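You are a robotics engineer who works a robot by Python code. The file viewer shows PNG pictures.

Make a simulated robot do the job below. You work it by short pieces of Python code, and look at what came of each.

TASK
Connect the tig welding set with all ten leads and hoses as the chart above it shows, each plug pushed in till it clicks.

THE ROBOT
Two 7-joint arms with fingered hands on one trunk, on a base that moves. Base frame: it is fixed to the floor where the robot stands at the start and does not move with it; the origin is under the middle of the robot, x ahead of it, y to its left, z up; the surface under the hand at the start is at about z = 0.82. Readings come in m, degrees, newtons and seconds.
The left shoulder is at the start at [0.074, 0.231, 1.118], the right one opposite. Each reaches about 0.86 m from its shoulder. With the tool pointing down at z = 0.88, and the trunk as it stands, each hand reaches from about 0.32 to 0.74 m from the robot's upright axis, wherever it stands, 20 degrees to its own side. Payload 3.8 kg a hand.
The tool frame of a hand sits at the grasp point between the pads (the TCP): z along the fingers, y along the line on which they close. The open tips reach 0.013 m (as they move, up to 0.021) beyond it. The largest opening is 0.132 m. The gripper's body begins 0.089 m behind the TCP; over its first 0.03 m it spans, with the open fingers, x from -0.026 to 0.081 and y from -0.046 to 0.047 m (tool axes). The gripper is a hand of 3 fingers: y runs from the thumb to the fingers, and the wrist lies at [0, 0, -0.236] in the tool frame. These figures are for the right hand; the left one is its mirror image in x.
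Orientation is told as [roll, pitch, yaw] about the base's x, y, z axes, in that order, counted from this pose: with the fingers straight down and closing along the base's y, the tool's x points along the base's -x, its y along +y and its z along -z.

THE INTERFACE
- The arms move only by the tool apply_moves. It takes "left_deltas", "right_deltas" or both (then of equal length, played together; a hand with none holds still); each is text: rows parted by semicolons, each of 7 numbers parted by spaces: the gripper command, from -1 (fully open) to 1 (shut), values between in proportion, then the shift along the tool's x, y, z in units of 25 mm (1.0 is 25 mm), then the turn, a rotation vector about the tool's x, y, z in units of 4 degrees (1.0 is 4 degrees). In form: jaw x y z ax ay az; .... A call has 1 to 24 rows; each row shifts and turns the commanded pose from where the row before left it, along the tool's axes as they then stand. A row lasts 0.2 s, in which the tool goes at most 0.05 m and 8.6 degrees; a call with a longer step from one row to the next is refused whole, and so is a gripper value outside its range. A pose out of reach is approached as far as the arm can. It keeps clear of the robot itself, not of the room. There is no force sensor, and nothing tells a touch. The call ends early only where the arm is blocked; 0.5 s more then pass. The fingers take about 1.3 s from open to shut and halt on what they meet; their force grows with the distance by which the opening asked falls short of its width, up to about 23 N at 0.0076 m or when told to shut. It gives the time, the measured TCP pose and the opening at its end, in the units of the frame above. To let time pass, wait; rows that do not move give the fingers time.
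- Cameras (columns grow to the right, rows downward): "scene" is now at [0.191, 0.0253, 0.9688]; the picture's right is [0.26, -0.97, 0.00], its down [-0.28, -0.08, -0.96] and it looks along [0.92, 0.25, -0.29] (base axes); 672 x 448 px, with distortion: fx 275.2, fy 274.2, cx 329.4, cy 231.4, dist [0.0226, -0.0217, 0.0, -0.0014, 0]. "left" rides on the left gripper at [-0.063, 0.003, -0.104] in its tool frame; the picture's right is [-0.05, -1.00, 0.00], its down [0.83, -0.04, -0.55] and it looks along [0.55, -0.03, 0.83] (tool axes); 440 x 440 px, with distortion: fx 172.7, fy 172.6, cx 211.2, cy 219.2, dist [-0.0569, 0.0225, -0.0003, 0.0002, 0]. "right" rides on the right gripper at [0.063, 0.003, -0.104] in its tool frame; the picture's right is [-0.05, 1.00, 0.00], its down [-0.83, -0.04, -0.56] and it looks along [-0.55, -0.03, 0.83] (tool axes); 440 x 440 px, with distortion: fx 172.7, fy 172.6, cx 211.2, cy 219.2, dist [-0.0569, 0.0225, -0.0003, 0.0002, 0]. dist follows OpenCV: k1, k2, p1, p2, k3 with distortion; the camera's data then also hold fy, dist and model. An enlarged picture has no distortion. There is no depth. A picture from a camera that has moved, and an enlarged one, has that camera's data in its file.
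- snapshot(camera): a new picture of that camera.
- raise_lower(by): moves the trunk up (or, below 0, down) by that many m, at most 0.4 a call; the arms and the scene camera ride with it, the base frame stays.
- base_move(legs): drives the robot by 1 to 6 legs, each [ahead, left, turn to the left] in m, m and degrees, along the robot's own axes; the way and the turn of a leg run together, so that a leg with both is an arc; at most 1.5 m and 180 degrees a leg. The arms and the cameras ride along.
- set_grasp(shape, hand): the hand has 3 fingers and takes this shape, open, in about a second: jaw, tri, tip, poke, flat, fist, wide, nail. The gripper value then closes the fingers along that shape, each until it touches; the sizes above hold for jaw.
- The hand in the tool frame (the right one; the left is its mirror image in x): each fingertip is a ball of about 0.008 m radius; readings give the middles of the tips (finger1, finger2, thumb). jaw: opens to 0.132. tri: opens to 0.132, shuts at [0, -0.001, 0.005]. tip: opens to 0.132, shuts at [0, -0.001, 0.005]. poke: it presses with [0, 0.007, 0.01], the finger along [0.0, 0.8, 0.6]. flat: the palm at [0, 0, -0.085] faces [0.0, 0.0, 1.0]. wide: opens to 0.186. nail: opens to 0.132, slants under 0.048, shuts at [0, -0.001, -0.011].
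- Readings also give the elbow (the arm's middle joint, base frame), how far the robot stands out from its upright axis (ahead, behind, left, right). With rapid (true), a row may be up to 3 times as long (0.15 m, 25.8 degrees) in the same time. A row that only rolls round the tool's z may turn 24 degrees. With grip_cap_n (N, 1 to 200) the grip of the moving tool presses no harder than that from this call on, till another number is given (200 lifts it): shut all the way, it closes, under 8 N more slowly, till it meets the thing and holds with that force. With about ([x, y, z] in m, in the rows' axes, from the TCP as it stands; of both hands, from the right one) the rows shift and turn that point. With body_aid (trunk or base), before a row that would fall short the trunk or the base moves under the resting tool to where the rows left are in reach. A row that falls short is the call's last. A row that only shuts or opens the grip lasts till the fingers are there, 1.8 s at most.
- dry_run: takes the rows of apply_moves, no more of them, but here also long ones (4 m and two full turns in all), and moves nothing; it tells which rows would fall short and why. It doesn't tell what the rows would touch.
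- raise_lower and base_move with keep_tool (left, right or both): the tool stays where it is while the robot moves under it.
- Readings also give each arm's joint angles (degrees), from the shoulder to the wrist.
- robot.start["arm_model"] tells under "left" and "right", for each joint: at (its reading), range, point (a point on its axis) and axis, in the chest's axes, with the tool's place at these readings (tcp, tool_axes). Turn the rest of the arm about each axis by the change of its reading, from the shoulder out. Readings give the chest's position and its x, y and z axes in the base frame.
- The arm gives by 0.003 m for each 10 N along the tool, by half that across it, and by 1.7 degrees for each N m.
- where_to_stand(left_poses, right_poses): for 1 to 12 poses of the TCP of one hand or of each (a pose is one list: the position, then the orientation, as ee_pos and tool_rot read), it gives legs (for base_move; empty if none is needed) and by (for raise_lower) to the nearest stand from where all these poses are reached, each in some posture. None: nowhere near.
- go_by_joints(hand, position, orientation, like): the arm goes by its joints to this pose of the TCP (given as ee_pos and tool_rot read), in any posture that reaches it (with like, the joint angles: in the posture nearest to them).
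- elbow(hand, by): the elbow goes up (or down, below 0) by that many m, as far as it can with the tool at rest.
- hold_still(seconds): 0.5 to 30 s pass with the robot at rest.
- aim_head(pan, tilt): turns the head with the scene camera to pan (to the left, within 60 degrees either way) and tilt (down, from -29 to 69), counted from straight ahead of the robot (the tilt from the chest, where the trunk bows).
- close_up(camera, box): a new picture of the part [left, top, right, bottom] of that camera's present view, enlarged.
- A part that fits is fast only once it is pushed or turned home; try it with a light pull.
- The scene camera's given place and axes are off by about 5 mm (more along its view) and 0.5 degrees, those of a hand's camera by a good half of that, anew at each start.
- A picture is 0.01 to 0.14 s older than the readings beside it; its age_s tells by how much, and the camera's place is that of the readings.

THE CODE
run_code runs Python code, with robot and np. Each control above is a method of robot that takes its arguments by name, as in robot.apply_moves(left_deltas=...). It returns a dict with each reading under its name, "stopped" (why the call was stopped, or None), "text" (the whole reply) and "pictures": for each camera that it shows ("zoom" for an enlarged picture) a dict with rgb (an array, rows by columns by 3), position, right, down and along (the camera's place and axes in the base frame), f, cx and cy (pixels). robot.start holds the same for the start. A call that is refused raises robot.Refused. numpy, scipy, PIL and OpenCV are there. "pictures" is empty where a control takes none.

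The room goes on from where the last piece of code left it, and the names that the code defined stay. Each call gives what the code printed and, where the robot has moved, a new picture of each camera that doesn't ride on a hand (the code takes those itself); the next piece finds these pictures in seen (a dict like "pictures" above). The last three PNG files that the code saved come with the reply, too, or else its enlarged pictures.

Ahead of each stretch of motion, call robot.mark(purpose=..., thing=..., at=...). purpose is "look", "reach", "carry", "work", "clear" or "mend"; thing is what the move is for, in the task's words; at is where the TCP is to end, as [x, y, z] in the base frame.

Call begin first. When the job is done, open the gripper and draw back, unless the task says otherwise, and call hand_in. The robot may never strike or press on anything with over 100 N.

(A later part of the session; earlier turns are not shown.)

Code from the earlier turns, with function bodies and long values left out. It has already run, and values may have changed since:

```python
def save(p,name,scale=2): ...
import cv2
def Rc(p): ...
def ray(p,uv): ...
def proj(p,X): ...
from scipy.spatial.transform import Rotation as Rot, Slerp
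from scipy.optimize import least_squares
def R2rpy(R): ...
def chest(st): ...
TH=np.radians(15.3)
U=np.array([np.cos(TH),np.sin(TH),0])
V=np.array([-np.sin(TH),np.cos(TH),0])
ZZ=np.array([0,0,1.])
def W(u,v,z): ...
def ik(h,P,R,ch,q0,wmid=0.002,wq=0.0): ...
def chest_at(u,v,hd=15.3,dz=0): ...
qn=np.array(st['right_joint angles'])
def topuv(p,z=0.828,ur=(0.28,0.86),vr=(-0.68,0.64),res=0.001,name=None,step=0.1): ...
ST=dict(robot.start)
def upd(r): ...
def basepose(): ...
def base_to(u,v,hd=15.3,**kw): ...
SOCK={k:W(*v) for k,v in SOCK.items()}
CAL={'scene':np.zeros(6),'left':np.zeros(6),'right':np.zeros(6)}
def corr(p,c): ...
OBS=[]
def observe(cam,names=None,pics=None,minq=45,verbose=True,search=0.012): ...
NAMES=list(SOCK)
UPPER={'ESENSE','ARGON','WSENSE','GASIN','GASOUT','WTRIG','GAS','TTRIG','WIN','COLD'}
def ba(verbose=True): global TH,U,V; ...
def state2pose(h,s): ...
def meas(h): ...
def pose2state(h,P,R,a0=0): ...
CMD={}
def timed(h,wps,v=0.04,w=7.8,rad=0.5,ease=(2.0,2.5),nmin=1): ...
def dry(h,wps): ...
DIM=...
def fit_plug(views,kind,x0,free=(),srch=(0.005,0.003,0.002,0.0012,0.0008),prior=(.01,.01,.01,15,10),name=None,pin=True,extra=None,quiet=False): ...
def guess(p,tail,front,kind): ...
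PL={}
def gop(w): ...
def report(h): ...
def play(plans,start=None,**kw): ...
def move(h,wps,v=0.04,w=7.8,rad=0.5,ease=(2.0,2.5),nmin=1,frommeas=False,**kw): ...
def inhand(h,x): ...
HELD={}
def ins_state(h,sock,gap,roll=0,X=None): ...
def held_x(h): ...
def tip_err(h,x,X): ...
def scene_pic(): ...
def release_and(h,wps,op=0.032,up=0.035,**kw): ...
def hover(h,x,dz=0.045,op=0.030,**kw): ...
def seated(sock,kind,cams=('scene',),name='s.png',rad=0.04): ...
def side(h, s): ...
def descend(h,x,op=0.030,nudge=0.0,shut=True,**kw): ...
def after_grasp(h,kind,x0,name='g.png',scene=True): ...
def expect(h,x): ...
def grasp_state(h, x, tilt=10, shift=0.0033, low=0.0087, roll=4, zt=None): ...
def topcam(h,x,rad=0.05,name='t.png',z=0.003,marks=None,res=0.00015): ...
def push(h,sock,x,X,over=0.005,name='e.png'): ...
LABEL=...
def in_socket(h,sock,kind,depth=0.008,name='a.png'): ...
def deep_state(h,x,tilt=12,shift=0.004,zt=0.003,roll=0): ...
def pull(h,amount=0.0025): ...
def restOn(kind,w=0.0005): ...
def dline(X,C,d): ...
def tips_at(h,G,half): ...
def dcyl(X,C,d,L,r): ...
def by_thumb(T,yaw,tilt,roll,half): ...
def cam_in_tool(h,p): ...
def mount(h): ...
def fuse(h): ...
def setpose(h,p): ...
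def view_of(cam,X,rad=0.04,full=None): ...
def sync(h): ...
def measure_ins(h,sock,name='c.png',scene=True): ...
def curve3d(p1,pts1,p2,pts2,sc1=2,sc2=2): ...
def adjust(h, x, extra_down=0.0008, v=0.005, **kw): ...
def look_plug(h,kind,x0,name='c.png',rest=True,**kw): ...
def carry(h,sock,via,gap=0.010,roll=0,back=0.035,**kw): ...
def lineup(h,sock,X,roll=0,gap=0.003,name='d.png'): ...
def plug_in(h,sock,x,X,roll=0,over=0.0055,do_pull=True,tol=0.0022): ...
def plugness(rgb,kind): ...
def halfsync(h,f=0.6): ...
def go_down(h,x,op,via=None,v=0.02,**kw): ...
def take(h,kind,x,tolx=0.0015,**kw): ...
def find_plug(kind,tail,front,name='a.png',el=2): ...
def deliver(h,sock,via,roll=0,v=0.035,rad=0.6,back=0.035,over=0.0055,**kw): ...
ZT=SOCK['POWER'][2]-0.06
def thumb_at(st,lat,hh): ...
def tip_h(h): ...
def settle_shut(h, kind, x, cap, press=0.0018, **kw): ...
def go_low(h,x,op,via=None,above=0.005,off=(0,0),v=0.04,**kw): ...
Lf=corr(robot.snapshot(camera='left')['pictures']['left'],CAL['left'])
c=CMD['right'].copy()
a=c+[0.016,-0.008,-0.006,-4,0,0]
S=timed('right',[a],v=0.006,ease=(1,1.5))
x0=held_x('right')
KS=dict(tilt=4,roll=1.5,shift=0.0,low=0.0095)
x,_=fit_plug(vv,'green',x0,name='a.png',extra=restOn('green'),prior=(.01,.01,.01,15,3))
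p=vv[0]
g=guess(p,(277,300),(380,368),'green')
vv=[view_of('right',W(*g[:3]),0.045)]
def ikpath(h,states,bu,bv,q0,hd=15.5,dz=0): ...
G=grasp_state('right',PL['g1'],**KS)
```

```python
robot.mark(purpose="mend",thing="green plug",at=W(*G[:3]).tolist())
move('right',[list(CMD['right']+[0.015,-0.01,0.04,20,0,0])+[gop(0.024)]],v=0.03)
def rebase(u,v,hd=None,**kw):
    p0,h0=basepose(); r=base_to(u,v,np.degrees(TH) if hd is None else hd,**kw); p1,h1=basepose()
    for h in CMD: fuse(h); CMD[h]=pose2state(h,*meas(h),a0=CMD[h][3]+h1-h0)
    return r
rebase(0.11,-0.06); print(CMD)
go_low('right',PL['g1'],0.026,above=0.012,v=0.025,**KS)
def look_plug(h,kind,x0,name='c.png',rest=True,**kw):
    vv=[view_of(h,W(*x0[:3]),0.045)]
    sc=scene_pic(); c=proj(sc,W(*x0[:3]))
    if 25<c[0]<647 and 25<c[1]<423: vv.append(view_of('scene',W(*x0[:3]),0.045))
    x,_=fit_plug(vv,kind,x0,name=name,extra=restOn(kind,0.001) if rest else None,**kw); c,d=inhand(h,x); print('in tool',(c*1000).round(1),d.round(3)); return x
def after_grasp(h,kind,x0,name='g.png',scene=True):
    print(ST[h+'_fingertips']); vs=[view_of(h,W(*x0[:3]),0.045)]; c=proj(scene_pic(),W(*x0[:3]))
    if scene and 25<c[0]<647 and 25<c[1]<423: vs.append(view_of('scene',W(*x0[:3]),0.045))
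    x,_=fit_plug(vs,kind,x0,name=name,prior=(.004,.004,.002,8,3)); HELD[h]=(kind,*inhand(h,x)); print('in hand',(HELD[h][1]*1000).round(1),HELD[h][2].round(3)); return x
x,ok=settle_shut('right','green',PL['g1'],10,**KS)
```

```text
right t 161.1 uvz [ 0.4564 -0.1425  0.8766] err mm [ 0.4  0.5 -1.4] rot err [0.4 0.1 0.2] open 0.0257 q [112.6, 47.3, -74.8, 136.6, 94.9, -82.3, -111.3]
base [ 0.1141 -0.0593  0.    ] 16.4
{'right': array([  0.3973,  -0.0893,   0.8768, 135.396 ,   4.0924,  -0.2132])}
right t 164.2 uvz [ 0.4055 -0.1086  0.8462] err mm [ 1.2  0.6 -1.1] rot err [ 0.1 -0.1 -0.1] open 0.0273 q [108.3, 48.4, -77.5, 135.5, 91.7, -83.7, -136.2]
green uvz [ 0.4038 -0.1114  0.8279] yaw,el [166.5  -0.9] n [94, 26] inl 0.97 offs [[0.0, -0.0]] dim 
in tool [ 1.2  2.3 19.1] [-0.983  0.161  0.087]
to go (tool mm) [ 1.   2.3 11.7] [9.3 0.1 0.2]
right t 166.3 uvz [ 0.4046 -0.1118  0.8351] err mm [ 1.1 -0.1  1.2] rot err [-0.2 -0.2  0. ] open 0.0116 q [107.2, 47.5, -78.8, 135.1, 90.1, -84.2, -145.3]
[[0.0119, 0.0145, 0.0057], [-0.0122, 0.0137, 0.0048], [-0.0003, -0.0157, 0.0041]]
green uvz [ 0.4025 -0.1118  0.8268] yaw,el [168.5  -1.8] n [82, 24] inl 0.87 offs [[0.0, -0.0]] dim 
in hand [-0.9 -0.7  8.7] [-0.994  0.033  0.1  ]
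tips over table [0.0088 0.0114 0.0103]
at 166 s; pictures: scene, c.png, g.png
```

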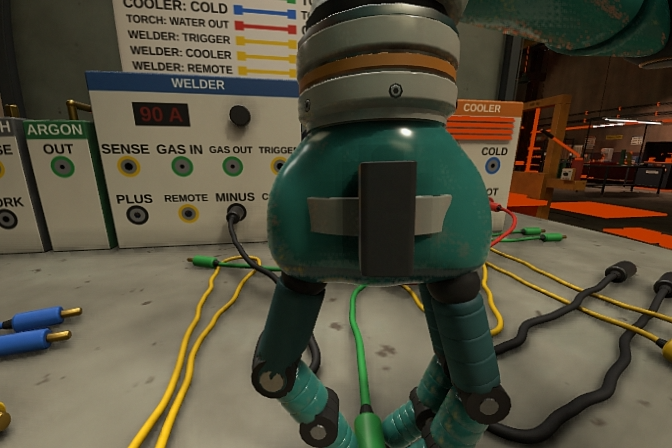

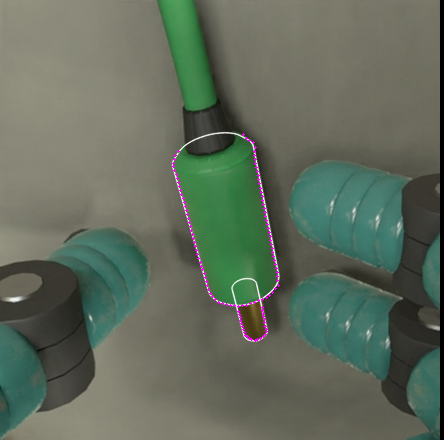

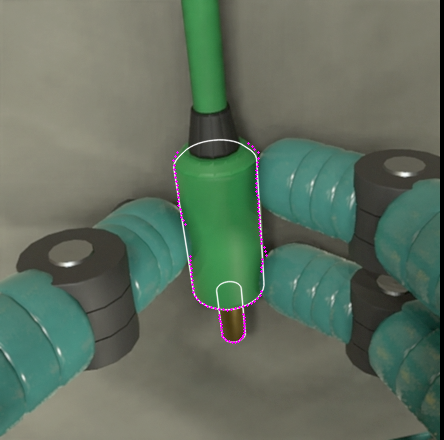

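```python
HELD['right']=('green',np.array([-0.0015,-0.0007,0.007]),np.array([-0.9969,0.033,0.07]))
robot.mark(purpose="carry",thing="green plug to TORCH: GAS",at=W(*ins_state('right','GAS',0)[:3]).tolist())
c=CMD['right'].copy()
r=move('right',[c+[0,0,0.03,0,0,0],[0.42,-0.12,0.94,150,4,0],[0.52,-0.125,0.965,90,4,0]],v=0.022,w=7,rad=0.7,ease=(2,1),grip_cap_n=13)
x=after_grasp('right','green',held_x('right'))
```

```text
right t 169.8 uvz [ 0.5208 -0.1246  0.964 ] err mm [ 0.8  0.4 -1. ] rot err [ 0.1 -0.2 -0. ] open 0.0124 q [120.2, 59.5, -72.8, 118.1, 106.4, -86.9, -93.6]
[[0.0125, 0.0123, 0.0054], [-0.0122, 0.0131, 0.0061], [0.0005, -0.0135, 0.0031]]
green uvz [ 0.5205 -0.1242  0.9574] yaw,el [91.1  0.2] n [64, 25, 4, 0] inl 0.95 offs [[0.0, -0.0], [0.2, -0.4]] dim 
in hand [-0.  -0.3  7.4] [-0.998  0.02   0.067]
at 170 s; pictures: scene, g.png
```

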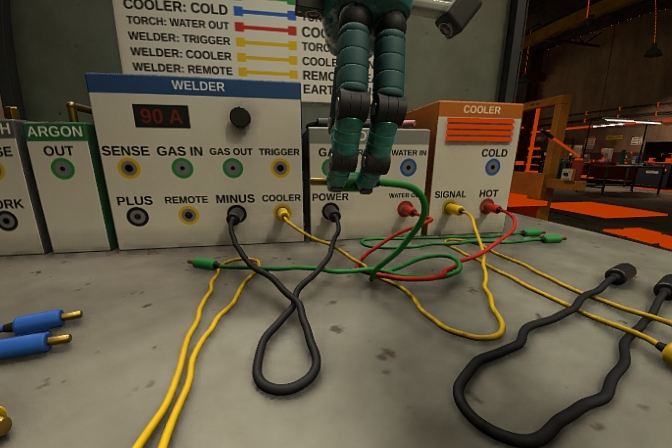

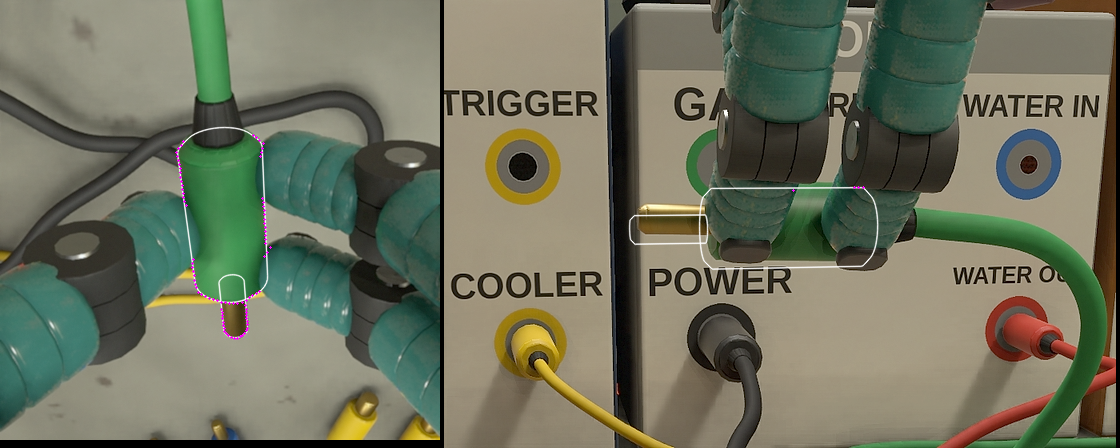

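```python
vs=[view_of(c,W(*x[:3]),0.04) for c in('right','scene')]
im=vs[1]['rgb'].astype(float); print([im[y_-2:y_+3,x_-2:x_+3].mean((0,1)).round() for x_,y_ in((345,215),(345,245),(300,200),(430,190))])
im=vs[0]['rgb'].astype(float); print([im[y_-2:y_+3,x_-2:x_+3].mean((0,1)).round() for x_,y_ in((220,220),(185,220),(290,160),(140,230),(100,150))])
x1=x.copy(); x1[2]+=0.0018; x1[1]-=0.0013
vs[1]['sig']=0.0004
xx,dm=fit_plug(vs,'green',x1,name='a.png',free=(0,1,2,3),srch=(0.003,0.002,0.0012,0.0008)); print(inhand('right',xx))
```

```text
[array([30., 67., 29.]), array([22., 46., 18.]), array([35., 52., 38.]), array([27., 39., 28.])]
[array([34., 98., 46.]), array([12., 54., 22.]), array([39., 80., 69.]), array([33., 82., 68.]), array([31., 31., 28.])]
green uvz [ 0.5204 -0.1253  0.9591] yaw,el [91.2  1.2] n [66, 25, 52, 37] inl 0.9 offs [[-0.0, -0.0], [-0.0, -0.1]] dim [33.4  7.8 14.4  2.8]
(array([ 0.001 , -0.0002,  0.0056]), array([-0.9986,  0.0212,  0.0486]))
at 170 s; pictures: a.png
```

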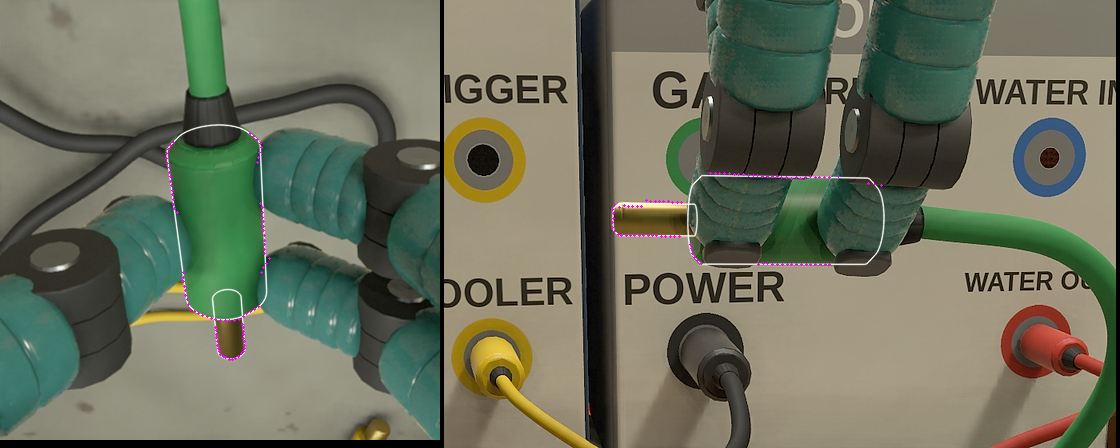

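```python
DIM['green']=[0.0334,0.0078,0.0144,0.0028]; HELD['right']=('green',*inhand('right',xx))
r=carry('right','GAS',[[0.64,-0.15,0.968,25,3,0]],v=0.022,w=7,rad=0.7,ease=(1,3))
print(ST['right_fingertips'])
if ST['right_opening']>0.004:
    x,X=measure_ins('right','GAS'); x,X=lineup('right','GAS',X)
```

```text
right t 173.7 uvz [ 0.7687 -0.1593  0.9663] err mm [ 0.7  1.1 -0.1] rot err [-0.  -0.   0.2] open 0.0112 q [122.8, 39.1, -82.6, 51.6, 100.8, -91.8, -49.5]
[[0.0125, 0.0123, 0.0054], [-0.0122, 0.0131, 0.0061], [0.0003, -0.0135, 0.0046]]
green uvz [ 0.7682 -0.1605  0.9594] yaw,el [-0.8  2.5] n [66, 26, 37, 0] inl 0.91 offs [[0.0, 0.0], [1.0, 0.2]] dim 
ring (np.float64(16.52), 65) vs model [0.7 0.4 0.5] | tip-socket mm [-9.7 -0.7 -0.4] in hand [ 0.6 -0.4  6.6] [-1.     0.003  0.006]
right t 175.1 uvz [ 0.7762 -0.1602  0.9674] err mm [ 1.3 -0.1 -0.7] rot err [-0.1  0.1  0. ] open 0.0112 q [123.3, 34.0, -82.6, 40.5, 101.4, -95.2, -56.0]
green uvz [ 0.7759 -0.161   0.9611] yaw,el [-0.5  1.6] n [63, 28, 40, 0] inl 0.86 offs [[0.0, 0.0], [0.6, 0.1]] dim 
ring (np.float64(16.46), 51) vs model [ 0.8 -0.1  0.2] | tip-socket mm [-2.1 -0.5  1. ] in hand [ 0.4 -0.5  6.9] [-1.    -0.003 -0.022]
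at 178 s; pictures: scene, c.png, d.png
```

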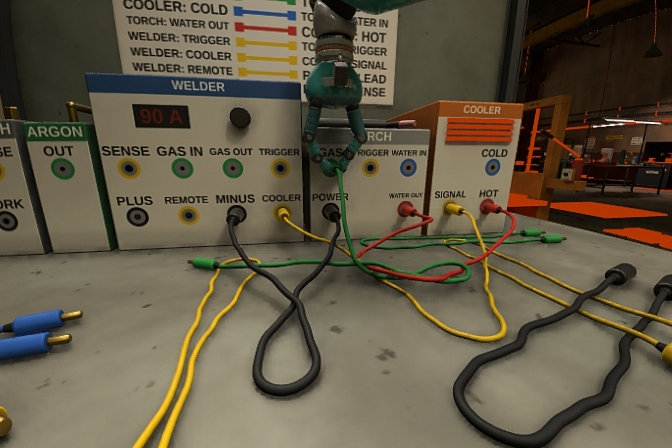

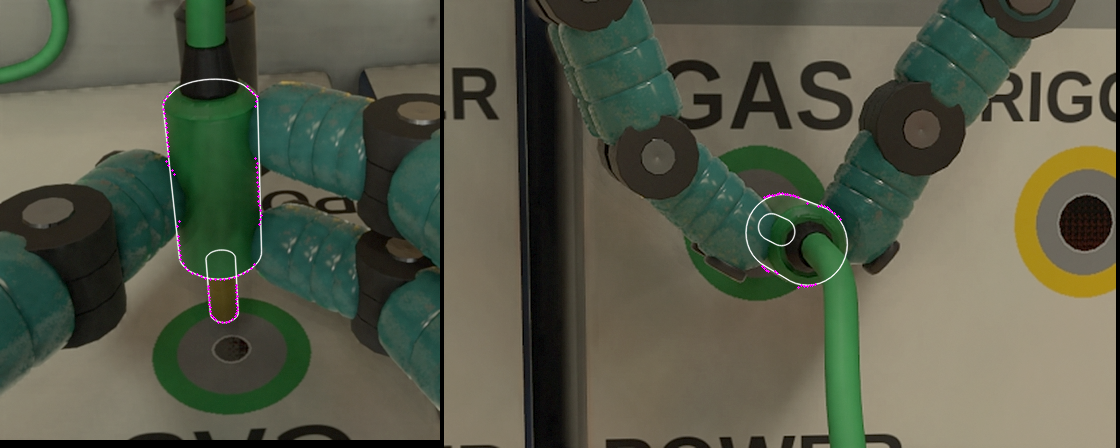

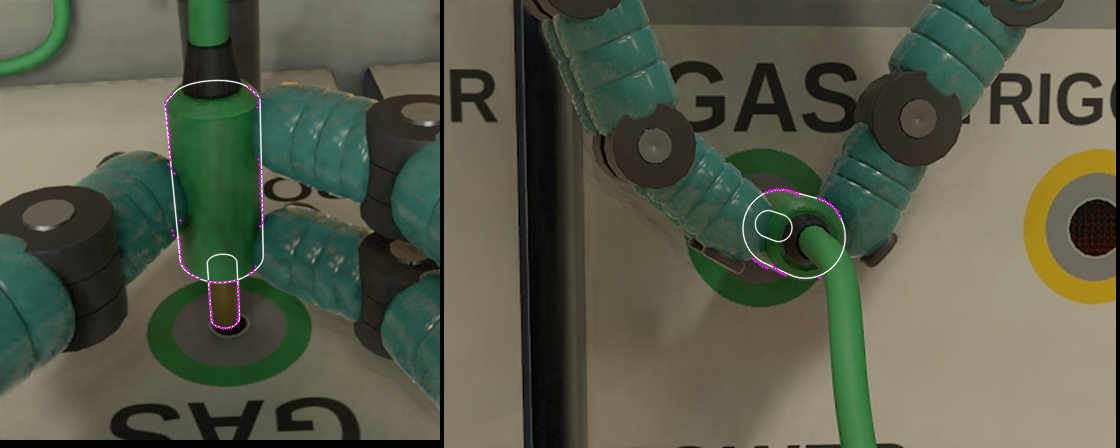

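```python
robot.mark(purpose="work",thing="green plug into TORCH: GAS",at=W(0.787,-0.159,0.965).tolist())
c=CMD['right'].copy()
r=move('right',[c+[0.0008,0.0005,-0.0004,0,0,0],c+[0.0112,0.0005,-0.0004,0,0.5,0]],v=0.003,rad=0.2,ease=(1,1))
print(ST['right_fingertips']); x,X=measure_ins('right','GAS')
```

```text
right t 179.0 uvz [ 0.783  -0.1583  0.9659] err mm [-3.1  1.3 -1.8] rot err [-0.1  0.2  0.2] open 0.0117 q [123.3, 31.3, -82.6, 34.7, 100.8, -95.4, -59.2]
[[0.0125, 0.0123, 0.0054], [-0.0117, 0.0128, 0.0038], [0.0003, -0.0135, 0.0046]]
green uvz [ 0.7829 -0.1599  0.9596] yaw,el [-0.3  2.2] n [65, 10, 44, 0] inl 0.81 offs [[0.0, 0.0], [0.5, -0.1]] dim 
ring (np.float64(16.5), 35) vs model [ 0.2  0.5 -0.5] | tip-socket mm [ 5.5 -0.   0.6] in hand [ 0.7 -0.4  6.8] [-1.    -0.001 -0.027]
at 179 s; pictures: scene, c.png
```

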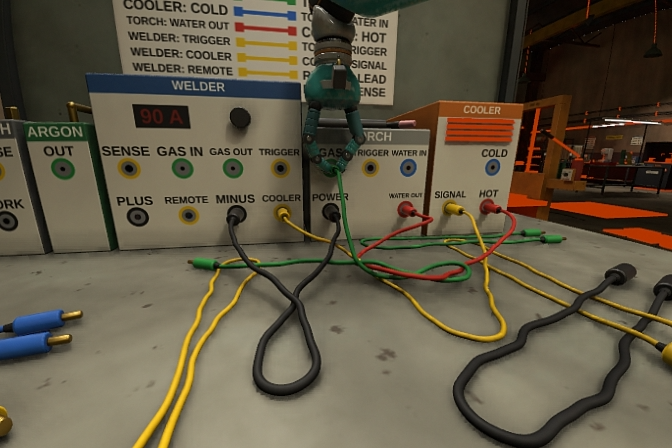

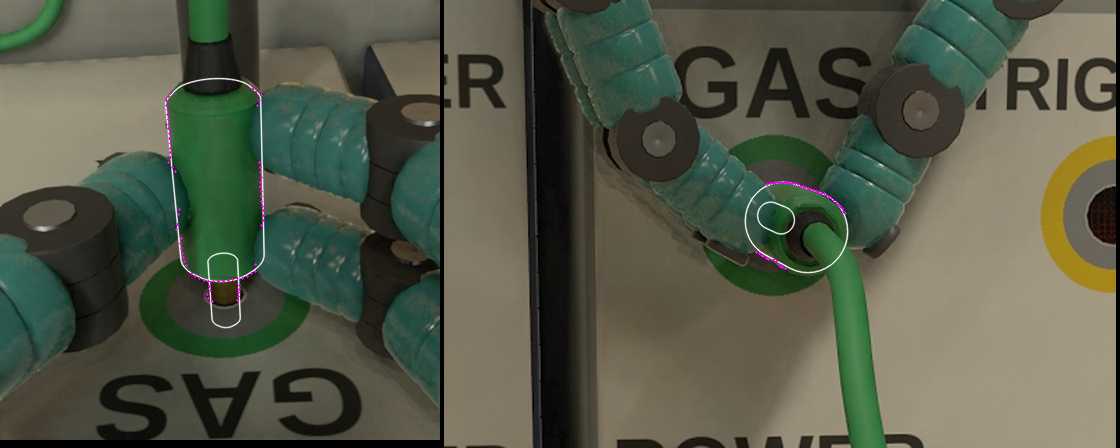

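```python
c=CMD['right']+[-0.002,0,0,0,0,0]
r=play({'right':np.array([np.r_[c,1.0],np.r_[c,gop(0.026)],np.r_[c,gop(0.026)]])})
x=in_socket('right','GAS','green',0.0055)
```

```text
right t 180.6 uvz [ 0.7844 -0.16    0.9668] err mm [ 0.3 -0.4 -0.9] rot err [-0.1  0.   0.1] open 0.0259 q [123.3, 31.9, -82.6, 35.8, 100.7, -95.2, -58.7]
green uvz [ 0.7843 -0.1592  0.9582] yaw,el [-1.6  4.9] n [89, 53] inl 0.96 offs [[0.0, 0.0], [0.6, 0.1]] dim 
front face - socket mm [-7.4  1.  -1.1]
at 181 s; pictures: scene, a.png
```

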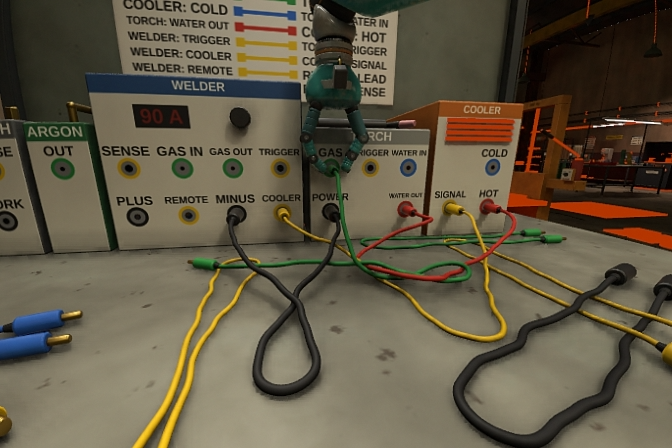

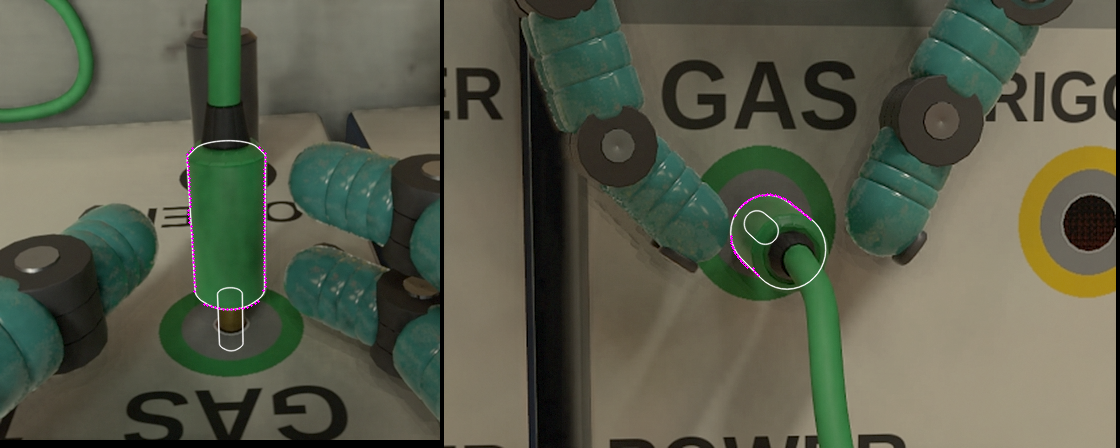

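```python
def regrip(h,sock,kind,x,roll=0,tilt=10,op=0.026,shift=0.0034):
    D=deep_state(h,x,tilt=tilt,shift=shift,zt=0.003,roll=roll); now=pose2state(h,*meas(h),a0=0); T=CMD[h]+(D-now)
    S=timed(h,[list(T)+[gop(op)]],v=0.004,w=5,ease=(1,1.5))
    play({h:np.r_[S,S[-1:],[np.r_[T,1.0]]]},grip_cap_n=200)
    return after_grasp(h,kind,x)
def push_home(h,sock,roll=0,over=0.0055,X=None):
    kind=HELD[h][0]; Lp=DIM[kind][2]; X=SOCK[sock] if X is None else X; now=pose2state(h,*meas(h),a0=0); e=tip_err(h,held_x(h),X)
    A=CMD[h]+(ins_state(h,sock,-(e[0]+0.001),roll,X=X)-now); B=A.copy(); B[0]+=Lp+over-(e[0]+0.001)
    robot.mark(purpose="work",thing="%s plug into %s"%(kind,LABEL[sock]),at=W(*B[:3]).tolist())
    move(h,[A,B],v=0.003,w=2.5,rad=0.2,ease=(1,1)); print(ST[h+'_fingertips'])
    x,X=measure_ins(h,sock,name='e.png'); e=tip_err(h,x,X)
    if e[0]<Lp-0.0016: print('NOT HOME'); return x,X,False
    pull(h,0.003); x,X=measure_ins(h,sock,name='f.png'); return x,X,True
x=regrip('right','GAS','green',x)
c=HELD['right'][1]
if -0.0055<c[0]<-0.001 and 0<c[2]<0.006: x,X,ok=push_home('right','GAS'); print(ok)
```

```text
right t 183.4 uvz [ 0.7814 -0.1595  0.9611] err mm [ 1.2 -1.2 -0.1] rot err [ 0.  -0.1  0.3] open 0.0117 q [124.3, 45.9, -86.8, 67.9, 94.7, -79.8, -38.8]
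[[0.0119, 0.0133, 0.0049], [-0.0117, 0.0135, 0.0035], [0.0007, -0.0132, 0.0037]]
green uvz [ 0.7837 -0.1592  0.9589] yaw,el [-0.6  5.8] n [78, 2, 46, 0] inl 0.94 offs [[0.0, 0.0], [0.8, 0.4]] dim 
in hand [-1.9  0.4  2.3] [-0.987  0.016  0.16 ]
right t 185.3 uvz [ 0.7905 -0.1598  0.9626] err mm [-3.3 -0.2 -0.7] rot err [-0.2  0.4  0.1] open 0.0117 q [124.0, 39.5, -85.4, 52.7, 98.8, -86.1, -48.7]
[[0.0119, 0.0133, 0.0049], [-0.0115, 0.0134, 0.0052], [0.0007, -0.0132, 0.0037]]
green uvz [ 0.7907 -0.1596  0.961 ] yaw,el [-1.1  0.8] n [79, 0, 50, 0] inl 0.92 offs [[0.0, 0.0], [0.4, 0.0]] dim 
ring None vs model [0. 0. 0.] | tip-socket mm [13.4  0.4  0.7] in hand [-1.1  0.1  1.9] [-0.99  -0.002  0.139]
right t 186.2 uvz [ 0.7893 -0.1592  0.9632] err mm [ 3.   0.5 -0.1] rot err [-0.1 -0.4  0. ] open 0.0117 q [124.0, 40.7, -85.2, 55.4, 98.3, -85.4, -47.1]
hand came back mm -0.0
green uvz [ 0.7911 -0.16    0.9615] yaw,el [-0.9  1. ] n [81, 0, 50, 0] inl 0.89 offs [[0.0, 0.0], [0.2, 0.5]] dim 
ring (np.float64(17.39), 25) vs model [0. 0. 0.] | tip-socket mm [13.9  0.1  1.3] in hand [-1.8  0.2  2. ] [-0.989  0.005  0.149]
True
at 186 s; pictures: scene, g.png, e.png, f.png
```

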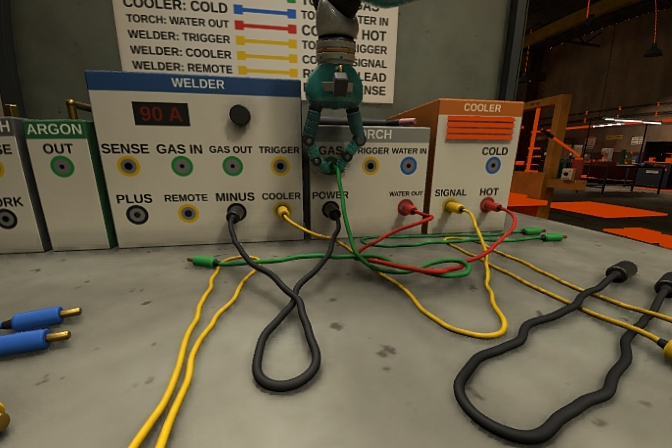

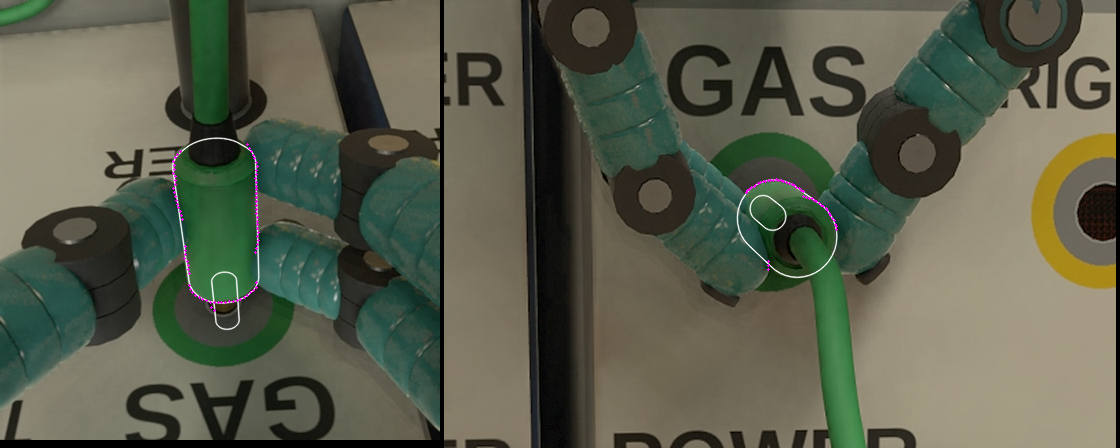

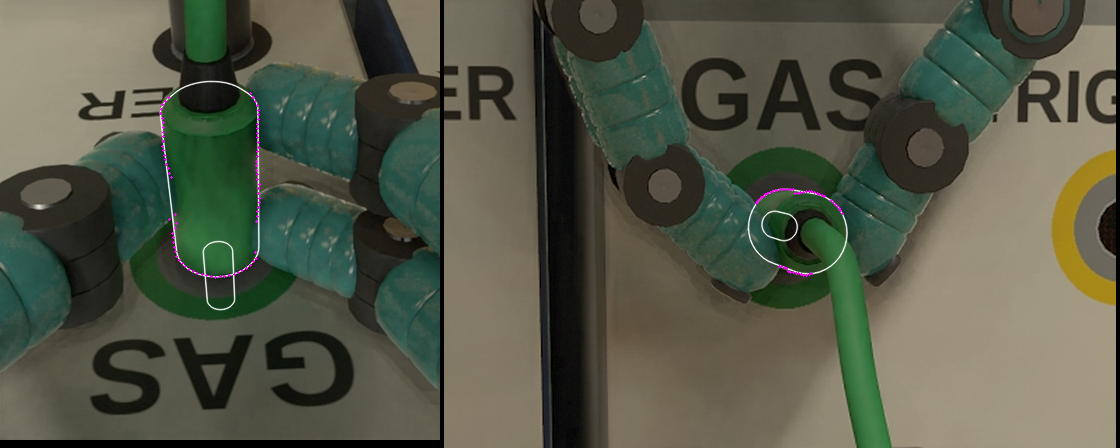

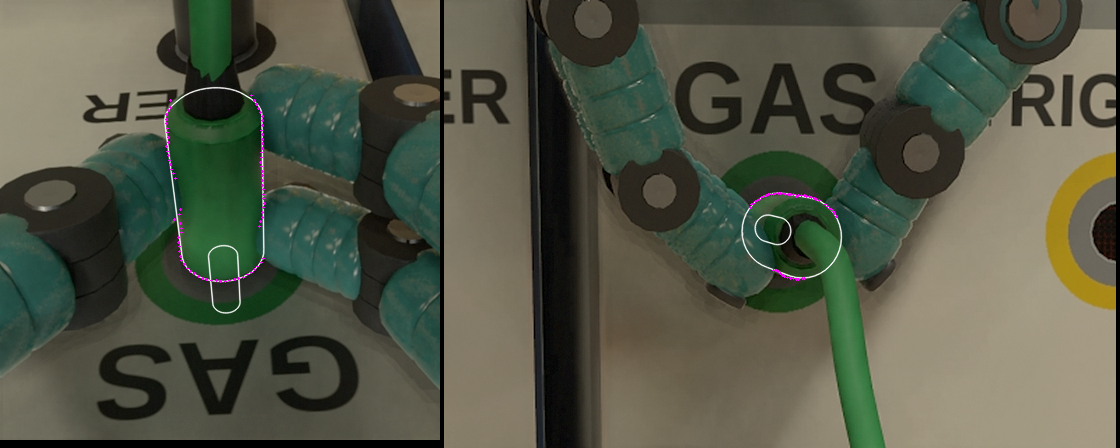

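```python
Lf=corr(robot.snapshot(camera='left')['pictures']['left'],CAL['left'])
for k,g in dict(yd1=[0.41,-0.375,0.83,-180,0],yd2=[0.41,-0.42,0.83,-180,0]).items():
    PL[k],_=fit_plug([view_of('left',W(*g[:3]),0.06)],'yellow',g,extra=restOn('yellow'),prior=(.01,.01,.01,15,2),srch=(0.008,0.005,0.003,0.002,0.0012))
KY=dict(tilt=10,roll=2,shift=0.0033,low=0.009)
H=hover('right',PL['yd1'],dz=0.05,op=0.028,**KY)
way=[[0.66,-0.25,1.0,-40,8,0,gop(0.03)],[0.50,-0.35,0.94,-130,10,0,gop(0.03)],H]
dry('right',way)
q,e,er=ik('left',*state2pose('left',[0.54,0.10,1.03,75,4,0]),chest(ST),qn); print(q,e,er)
```

```text
yellow uvz [ 0.4123 -0.3718  0.8302] yaw,el [-181.6    0.4] n [84, 35] inl 0.63 offs [[-0.0, 0.0]] dim 
yellow uvz [ 0.4115 -0.4179  0.8301] yaw,el [-185.5   -0.1] n [87, 35] inl 0.82 offs [[-0.0, -0.0]] dim 
every row is in reach
right fingertips at the last pose, as now bent (base frame): [[0.515, -0.251, 0.881], [0.492, -0.257, 0.887], [0.497, -0.228, 0.885]]
[134.2918  70.1371 -81.7298 113.9187 114.6127 -95.2682  57.5893] 6.60946548107318e-08 2.676782846009412e-05
at 186 s; pictures: scene, 855_zoom.png, 857_zoom.png
```

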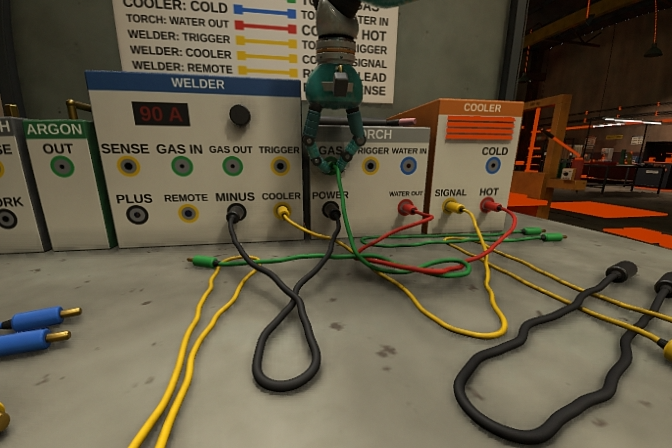

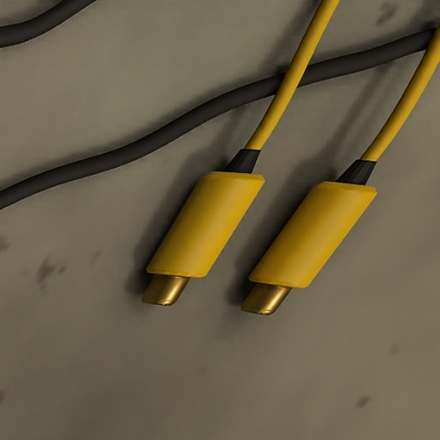

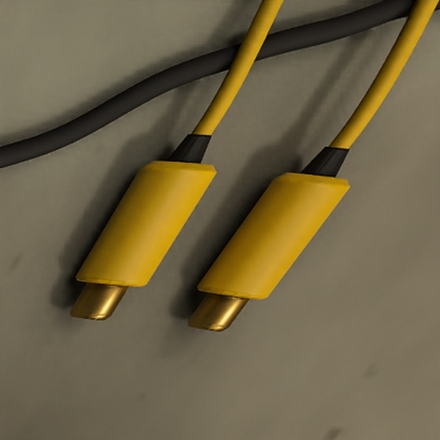

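```python
robot.mark(purpose="clear",thing="green plug in TORCH: GAS",at=W(*H[:3]).tolist())
r=release_and('right',way,op=0.028,rad=0.8,up=0.04)
PL['g2']=find_plug('green',(216,264),(194,261))
robot.mark(purpose="reach",thing="second green plug",at=W(*PL['g2'][:3]).tolist())
P,R=state2pose('left',[0.54,0.10,1.03,75,4,0])
try:
    r=upd(robot.go_by_joints(hand='left',position=P.tolist(),orientation=R2rpy(R).tolist(),like=q.tolist())); print(r['text'])
    fuse('left'); CMD['left']=pose2state('left',*meas('left'),a0=75); print(CMD['left'])
except robot.Refused as ex: print('refused',ex)
```

```text
right t 193.7 uvz [ 0.4161 -0.3719  0.8866] err mm [-0.4 -0.2  0.8] rot err [ 0.2 -0.1 -0.2] open 0.0295 q [125.4, 106.0, -103.0, 139.4, 105.1, -82.4, 147.5]
green uvz [0.7013 0.0418 0.8286] yaw,el [60.9 -0.8] n [13, 4] inl 1.0 offs [[-0.0, -0.6]] dim 
time_s: 199.2
left_ee_pos: [0.4905, 0.2475, 1.0306]
left_tool_rot: [0.2, 3.8, -88.9]
left_opening: 0.1319
left_shape: jaw
left_fingertips: [[-0.0114, 0.0734, 0.0052], [0.012, 0.074, 0.0055], [0.0, -0.0748, 0.0049]]
left_joint angles: [132.0, 70.0, -78.8, 113.9, 113.9, -96.5, 58.0]
left_elbow: [0.3075, 0.4647, 1.2382]
right_ee_pos: [0.5037, -0.2409, 0.8868]
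right_tool_rot: [1.8, -9.9, -165.8]
right_opening: 0.0289
right_shape: jaw
right_fingertips: [[0.012, 0.0232, 0.0054], [-0.0117, 0.0223, 0.005], [0.0004, -0.0232, 0.0044]]
right_joint angles: [125.2, 105.7, -103.3, 139.3, 104.9, -82.1, 147.4]
right_elbow: [0.4301, -0.4933, 1.1929]
trunk travel left (down, up): [-0.393, 0.089]
robot x, y, heading: [0.1258, -0.025, 16.4]
stands out: [0.514, 0.28, 0.482, 0.611]
chest position: [0.1585, -0.0134, 1.092]
chest axes: [[0.8702, 0.2588, -0.4193], [-0.2851, 0.9585, 0.0], [0.4019, 0.1196, 0.9078]]
head pan, tilt: [-10.1, 15.0]
[ 0.5398  0.101   1.03   74.9126  3.7929 -0.1434]
at 199 s; pictures: scene, a.png
```

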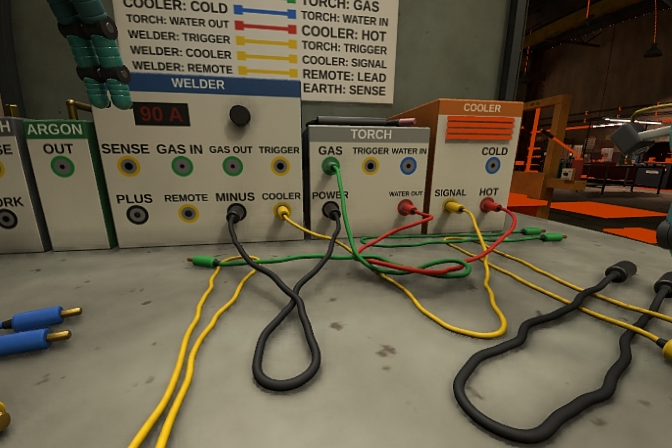

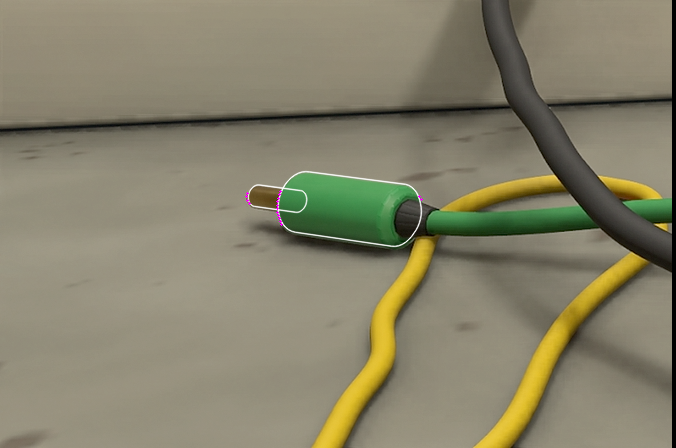

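```python
print(observe('left',verbose=False).keys()); print(len(observe('scene',verbose=False))); print(observe('right',verbose=False).keys())
PL['g2']=np.array([0.7013,0.0418,0.8285,68,0])
H=hover('left',PL['g2'],dz=0.05,op=0.026,**KS)
r=move('left',[H],v=0.04)
print(observe('left',verbose=False,minq=36).keys()); ba(); ZT=SOCK['POWER'][2]-0.06
PL['g2']=look_plug('left','green',PL['g2'],name='b.png',srch=(0.007,0.005,0.003,0.002,0.0012,0.0008))
topcam('left',PL['g2'],z=0.003,rad=0.05,marks=(grasp_state('left',PL['g2'],**KS),0.022))
save(robot.snapshot(camera='left')['pictures']['left'],'a.png')
```

```text
dict_keys(['LEAD', 'WORK', 'WSENSE', 'REMOTE'])
16
dict_keys([])
left t 201.2 uvz [0.7026 0.043  0.8871] err mm [1.6 1.4 1.8] rot err [0.1 0.3 0.2] open 0.0336 q [117.7, 45.7, -86.0, 77.7, 96.8, -84.8, 34.9]
dict_keys(['PLUS', 'MINUS'])
scene [-0.2 -0.9 -4.4] [ 0.14 -0.14 -0.13] sd [0.8 1.4 0.7]
left [-3.   2.4 -3.6] [ 0.08  0.14 -0.56] sd [1.  1.3 1.4]
right [-0.5 -0.9  3.9] [-0.03 -0.24  0.15] sd [0.6 1.2 1.2]
angle 16.22 u,z [0.8082 0.8793 0.9595] sd [0.5 1.6 1.5] rms mm 0.08
last views [[ 0.2   0.2  -0.09 -0.01  0.04 -0.04]
 [-0.06 -0.01 -0.01  0.   -0.01 -0.  ]
 [-0.28 -0.14  0.06  0.02 -0.03  0.02]]
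green uvz [0.7011 0.0405 0.8282] yaw,el [61.6 -0.2] n [95, 31, 81, 21] inl 1.0 offs [[-0.0, 0.0], [-0.8, 0.6]] dim 
in tool [-7.5 -0.7 58.5] [0.991 0.115 0.076]
at 201 s; pictures: scene, b.png, t.png, a.png
```

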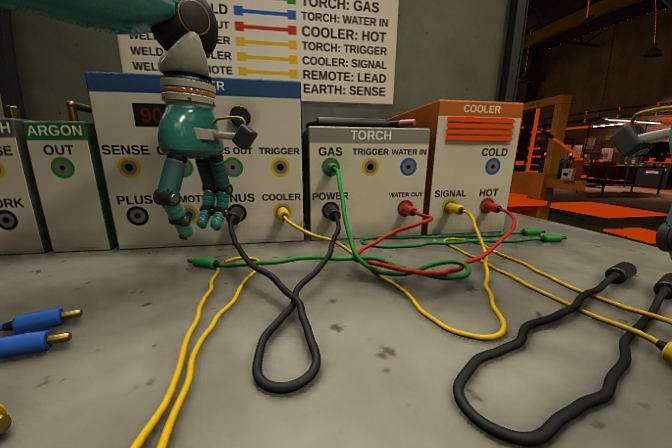

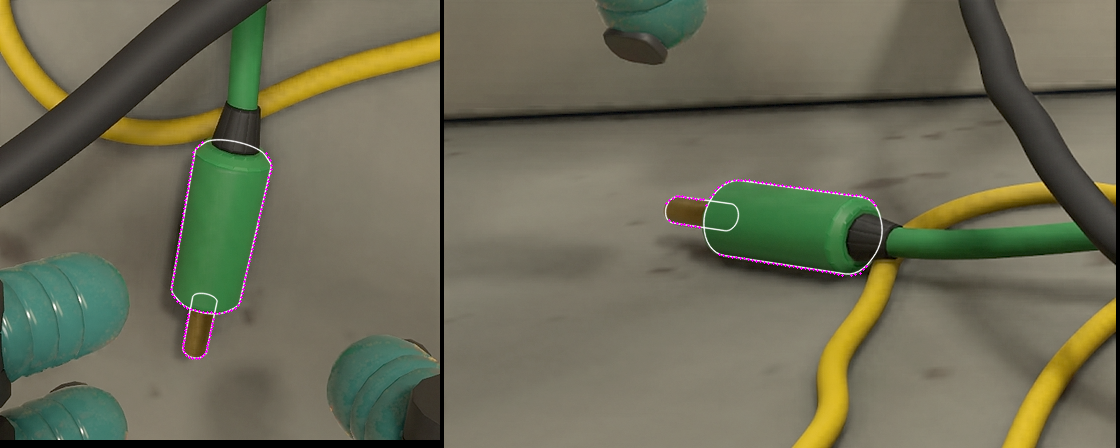

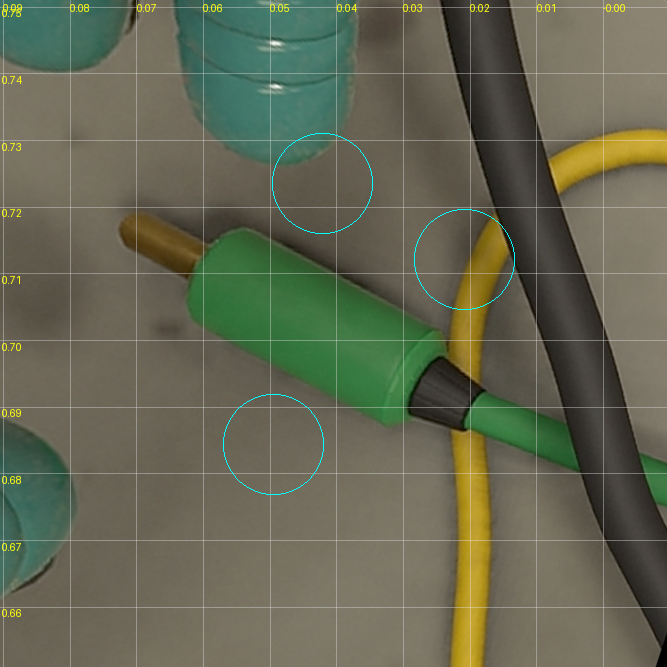

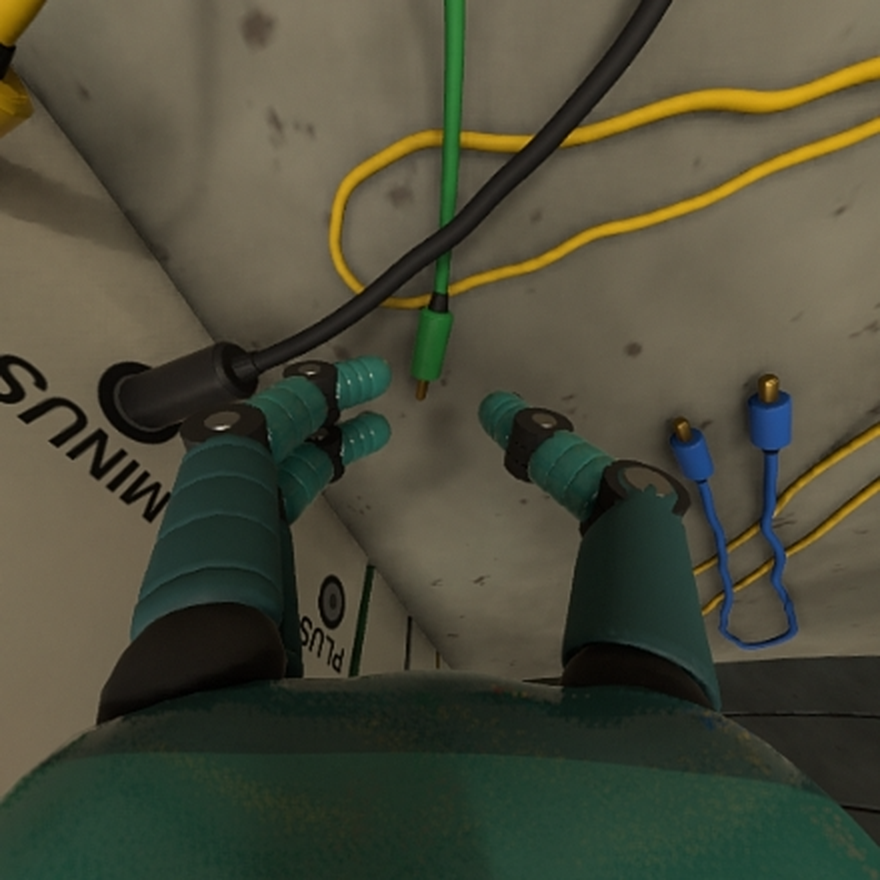

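```python
import inspect
_ba_src=None
def ba(verbose=True):
    global U,V,TH
    vids=sorted({o[1] for o in OBS}); vi={v:i for i,v in enumerate(vids)}; cams=['scene','left','right']; n0=22+len(NAMES)
    x0=np.r_[np.concatenate([CAL[c] for c in cams]),TH,np.mean([SOCK[k]@U for k in NAMES]),SOCK['POWER'][2],SOCK['GAS'][2],[SOCK[k]@V for k in NAMES],np.zeros(6*len(vids))]
    Rs=np.array([Rc(o[2]) for o in OBS]);Ps=np.array([o[2]['position'] for o in OBS]);Ds=np.array([Rc(o[2]).T@ray(o[2],o[4]) for o in OBS])
    ci=np.array([cams.index(o[0]) for o in OBS]); oi=np.array([vi[o[1]] for o in OBS]); ki=np.array([NAMES.index(o[3]) for o in OBS]); up=np.array([k in UPPER for k in NAMES])
    sig=np.array([[.004,.004,.006,.009,.009,.009],[.0025,.0025,.0035,.005,.005,.005],[.0025,.0025,.0035,.005,.005,.005]])
    def socks(x):
        u=np.array([np.cos(x[18]),np.sin(x[18]),0]);v=np.array([-u[1],u[0],0]); return x[19]*u+x[22:n0,None]*v+np.where(up,x[21],x[20])[:,None]*ZZ
    def f(x):
        c=x[:18].reshape(3,6); e=x[n0:].reshape(-1,6); cc=c[ci]+e[oi]
        loc=Rot.from_rotvec(-cc[:,3:]).apply(np.einsum('nij,ni->nj',Rs,socks(x)[ki]-Ps)-cc[:,:3]); sg=0.0001+0.0003*np.linalg.norm(loc,axis=1)
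        return np.r_[(np.cross(loc,Ds)/sg[:,None]).ravel(),(c/sig).ravel(),(e/np.array([.0006]*3+[.0015]*3)).ravel(),(x[22:n0]-x0[22:n0])/0.05,(x[20]-0.8806)/0.0002]
    s=least_squares(f,x0,loss='soft_l1',x_scale=1e-3); x=s.x
    for i,c in enumerate(cams): CAL[c]=x[6*i:6*i+6]
    TH=x[18]; U=np.array([np.cos(TH),np.sin(TH),0]);V=np.array([-U[1],U[0],0])
    for k,X in zip(NAMES,socks(x)): SOCK[k]=X
    sd=np.sqrt(np.diag(np.linalg.pinv(s.jac.T@s.jac)))
    if verbose:
        for i,c in enumerate(cams): print(c,(CAL[c][:3]*1000).round(1),np.degrees(CAL[c][3:]).round(2),'sd',(sd[6*i:6*i+3]*1000).round(1))
        print('angle',round(np.degrees(TH),2),'u,z',x[19:22])
ba(); ZT=0.8206
PL['g2']=look_plug('left','green',PL['g2'],name=None)
xg=PL['g2']+[0.003,0,0,0,0]; xg[3]=85
KS2=dict(KS,shift=-0.0015,roll=2.5)
halfsync('left',0.4)
go_low('left',xg,0.030,above=0.005,v=0.015,**KS2); print(ST['left_fingertips'])
x=look_plug('left','green',PL['g2'])
P,R=meas('left'); a=view_of('left',P,0.04); im=np.clip(255*(a['rgb']/255.)**0.7,0,255).astype(np.uint8)
for t in ST['left_fingertips']:
    X=P+R@np.array(t); c=proj(a,X); rr=0.0075*a['f']/((X-a['position'])@a['along']); cv2.circle(im,tuple(int(round(v)) for v in c),int(round(rr)),(255,255,0),1)
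save(im,'b.png',2)
```

```text
scene [-0.1 -1.5 -4.5] [ 0.2  -0.15 -0.12] sd [1.  1.4 0.8]
left [-2.7  3.2 -4.6] [ 0.09  0.09 -0.53] sd [1.3 1.1 0.9]
right [-0.5 -0.1  3.1] [-0.03 -0.23  0.16] sd [0.8 0.6 0.6]
angle 16.2 u,z [0.8082 0.8806 0.9608]
green uvz [0.7009 0.0408 0.8294] yaw,el [61.6 -0.2] n [95, 31, 92, 25] inl 0.99 offs [[-0.0, 0.0], [-0.7, 0.5]] dim 
in tool [-7.5 -0.9 57.3] [0.99  0.115 0.075]
left t 203.1 uvz [0.7033 0.0412 0.8388] err mm [-0.4 -0.8 -1.6] rot err [0.2 0.1 0.1] open 0.0292 q [113.7, 43.5, -87.3, 77.0, 93.4, -81.3, 52.7]
[[-0.0124, 0.0221, 0.0045], [0.0123, 0.0223, 0.0052], [-0.0001, -0.0235, 0.004]]
green uvz [0.7025 0.0417 0.8289] yaw,el [61.4 -0.6] n [94, 27, 33, 12] inl 0.87 offs [[-0.0, 0.0], [-0.5, 0.4]] dim 
in tool [-0.5 -1.4 10.4] [0.911 0.401 0.093]
at 203 s; pictures: scene, c.png, b.png
```

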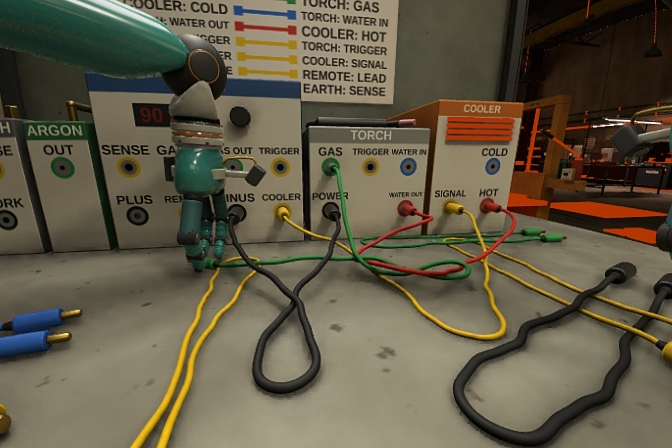

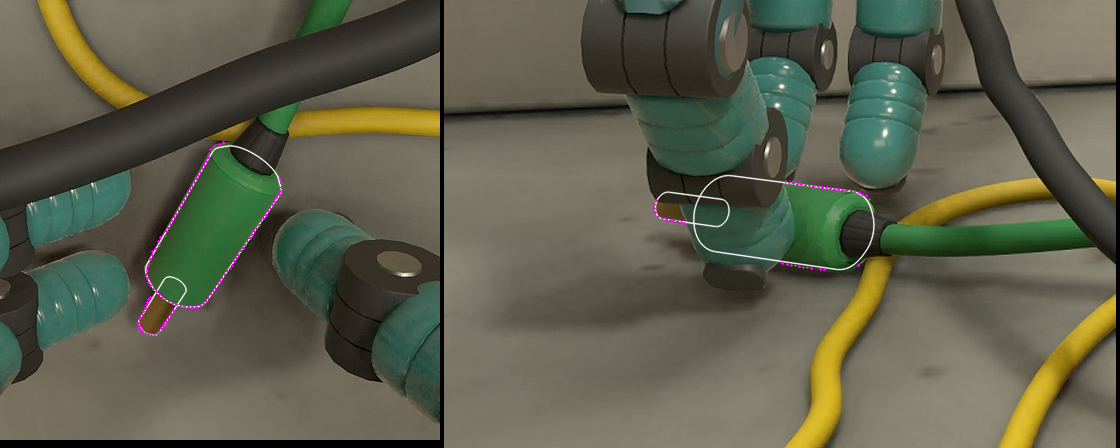

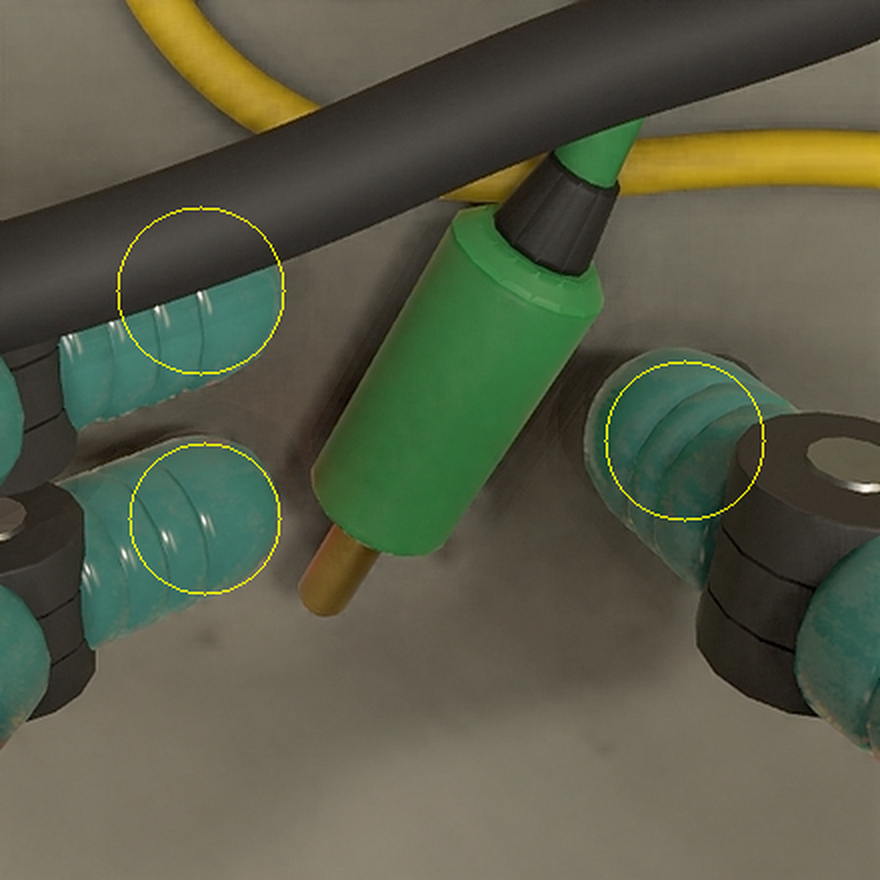

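```python
import inspect
p=scene_pic()
save(p,'a.png',2)
```

```text
at 203 s; pictures: a.png
```

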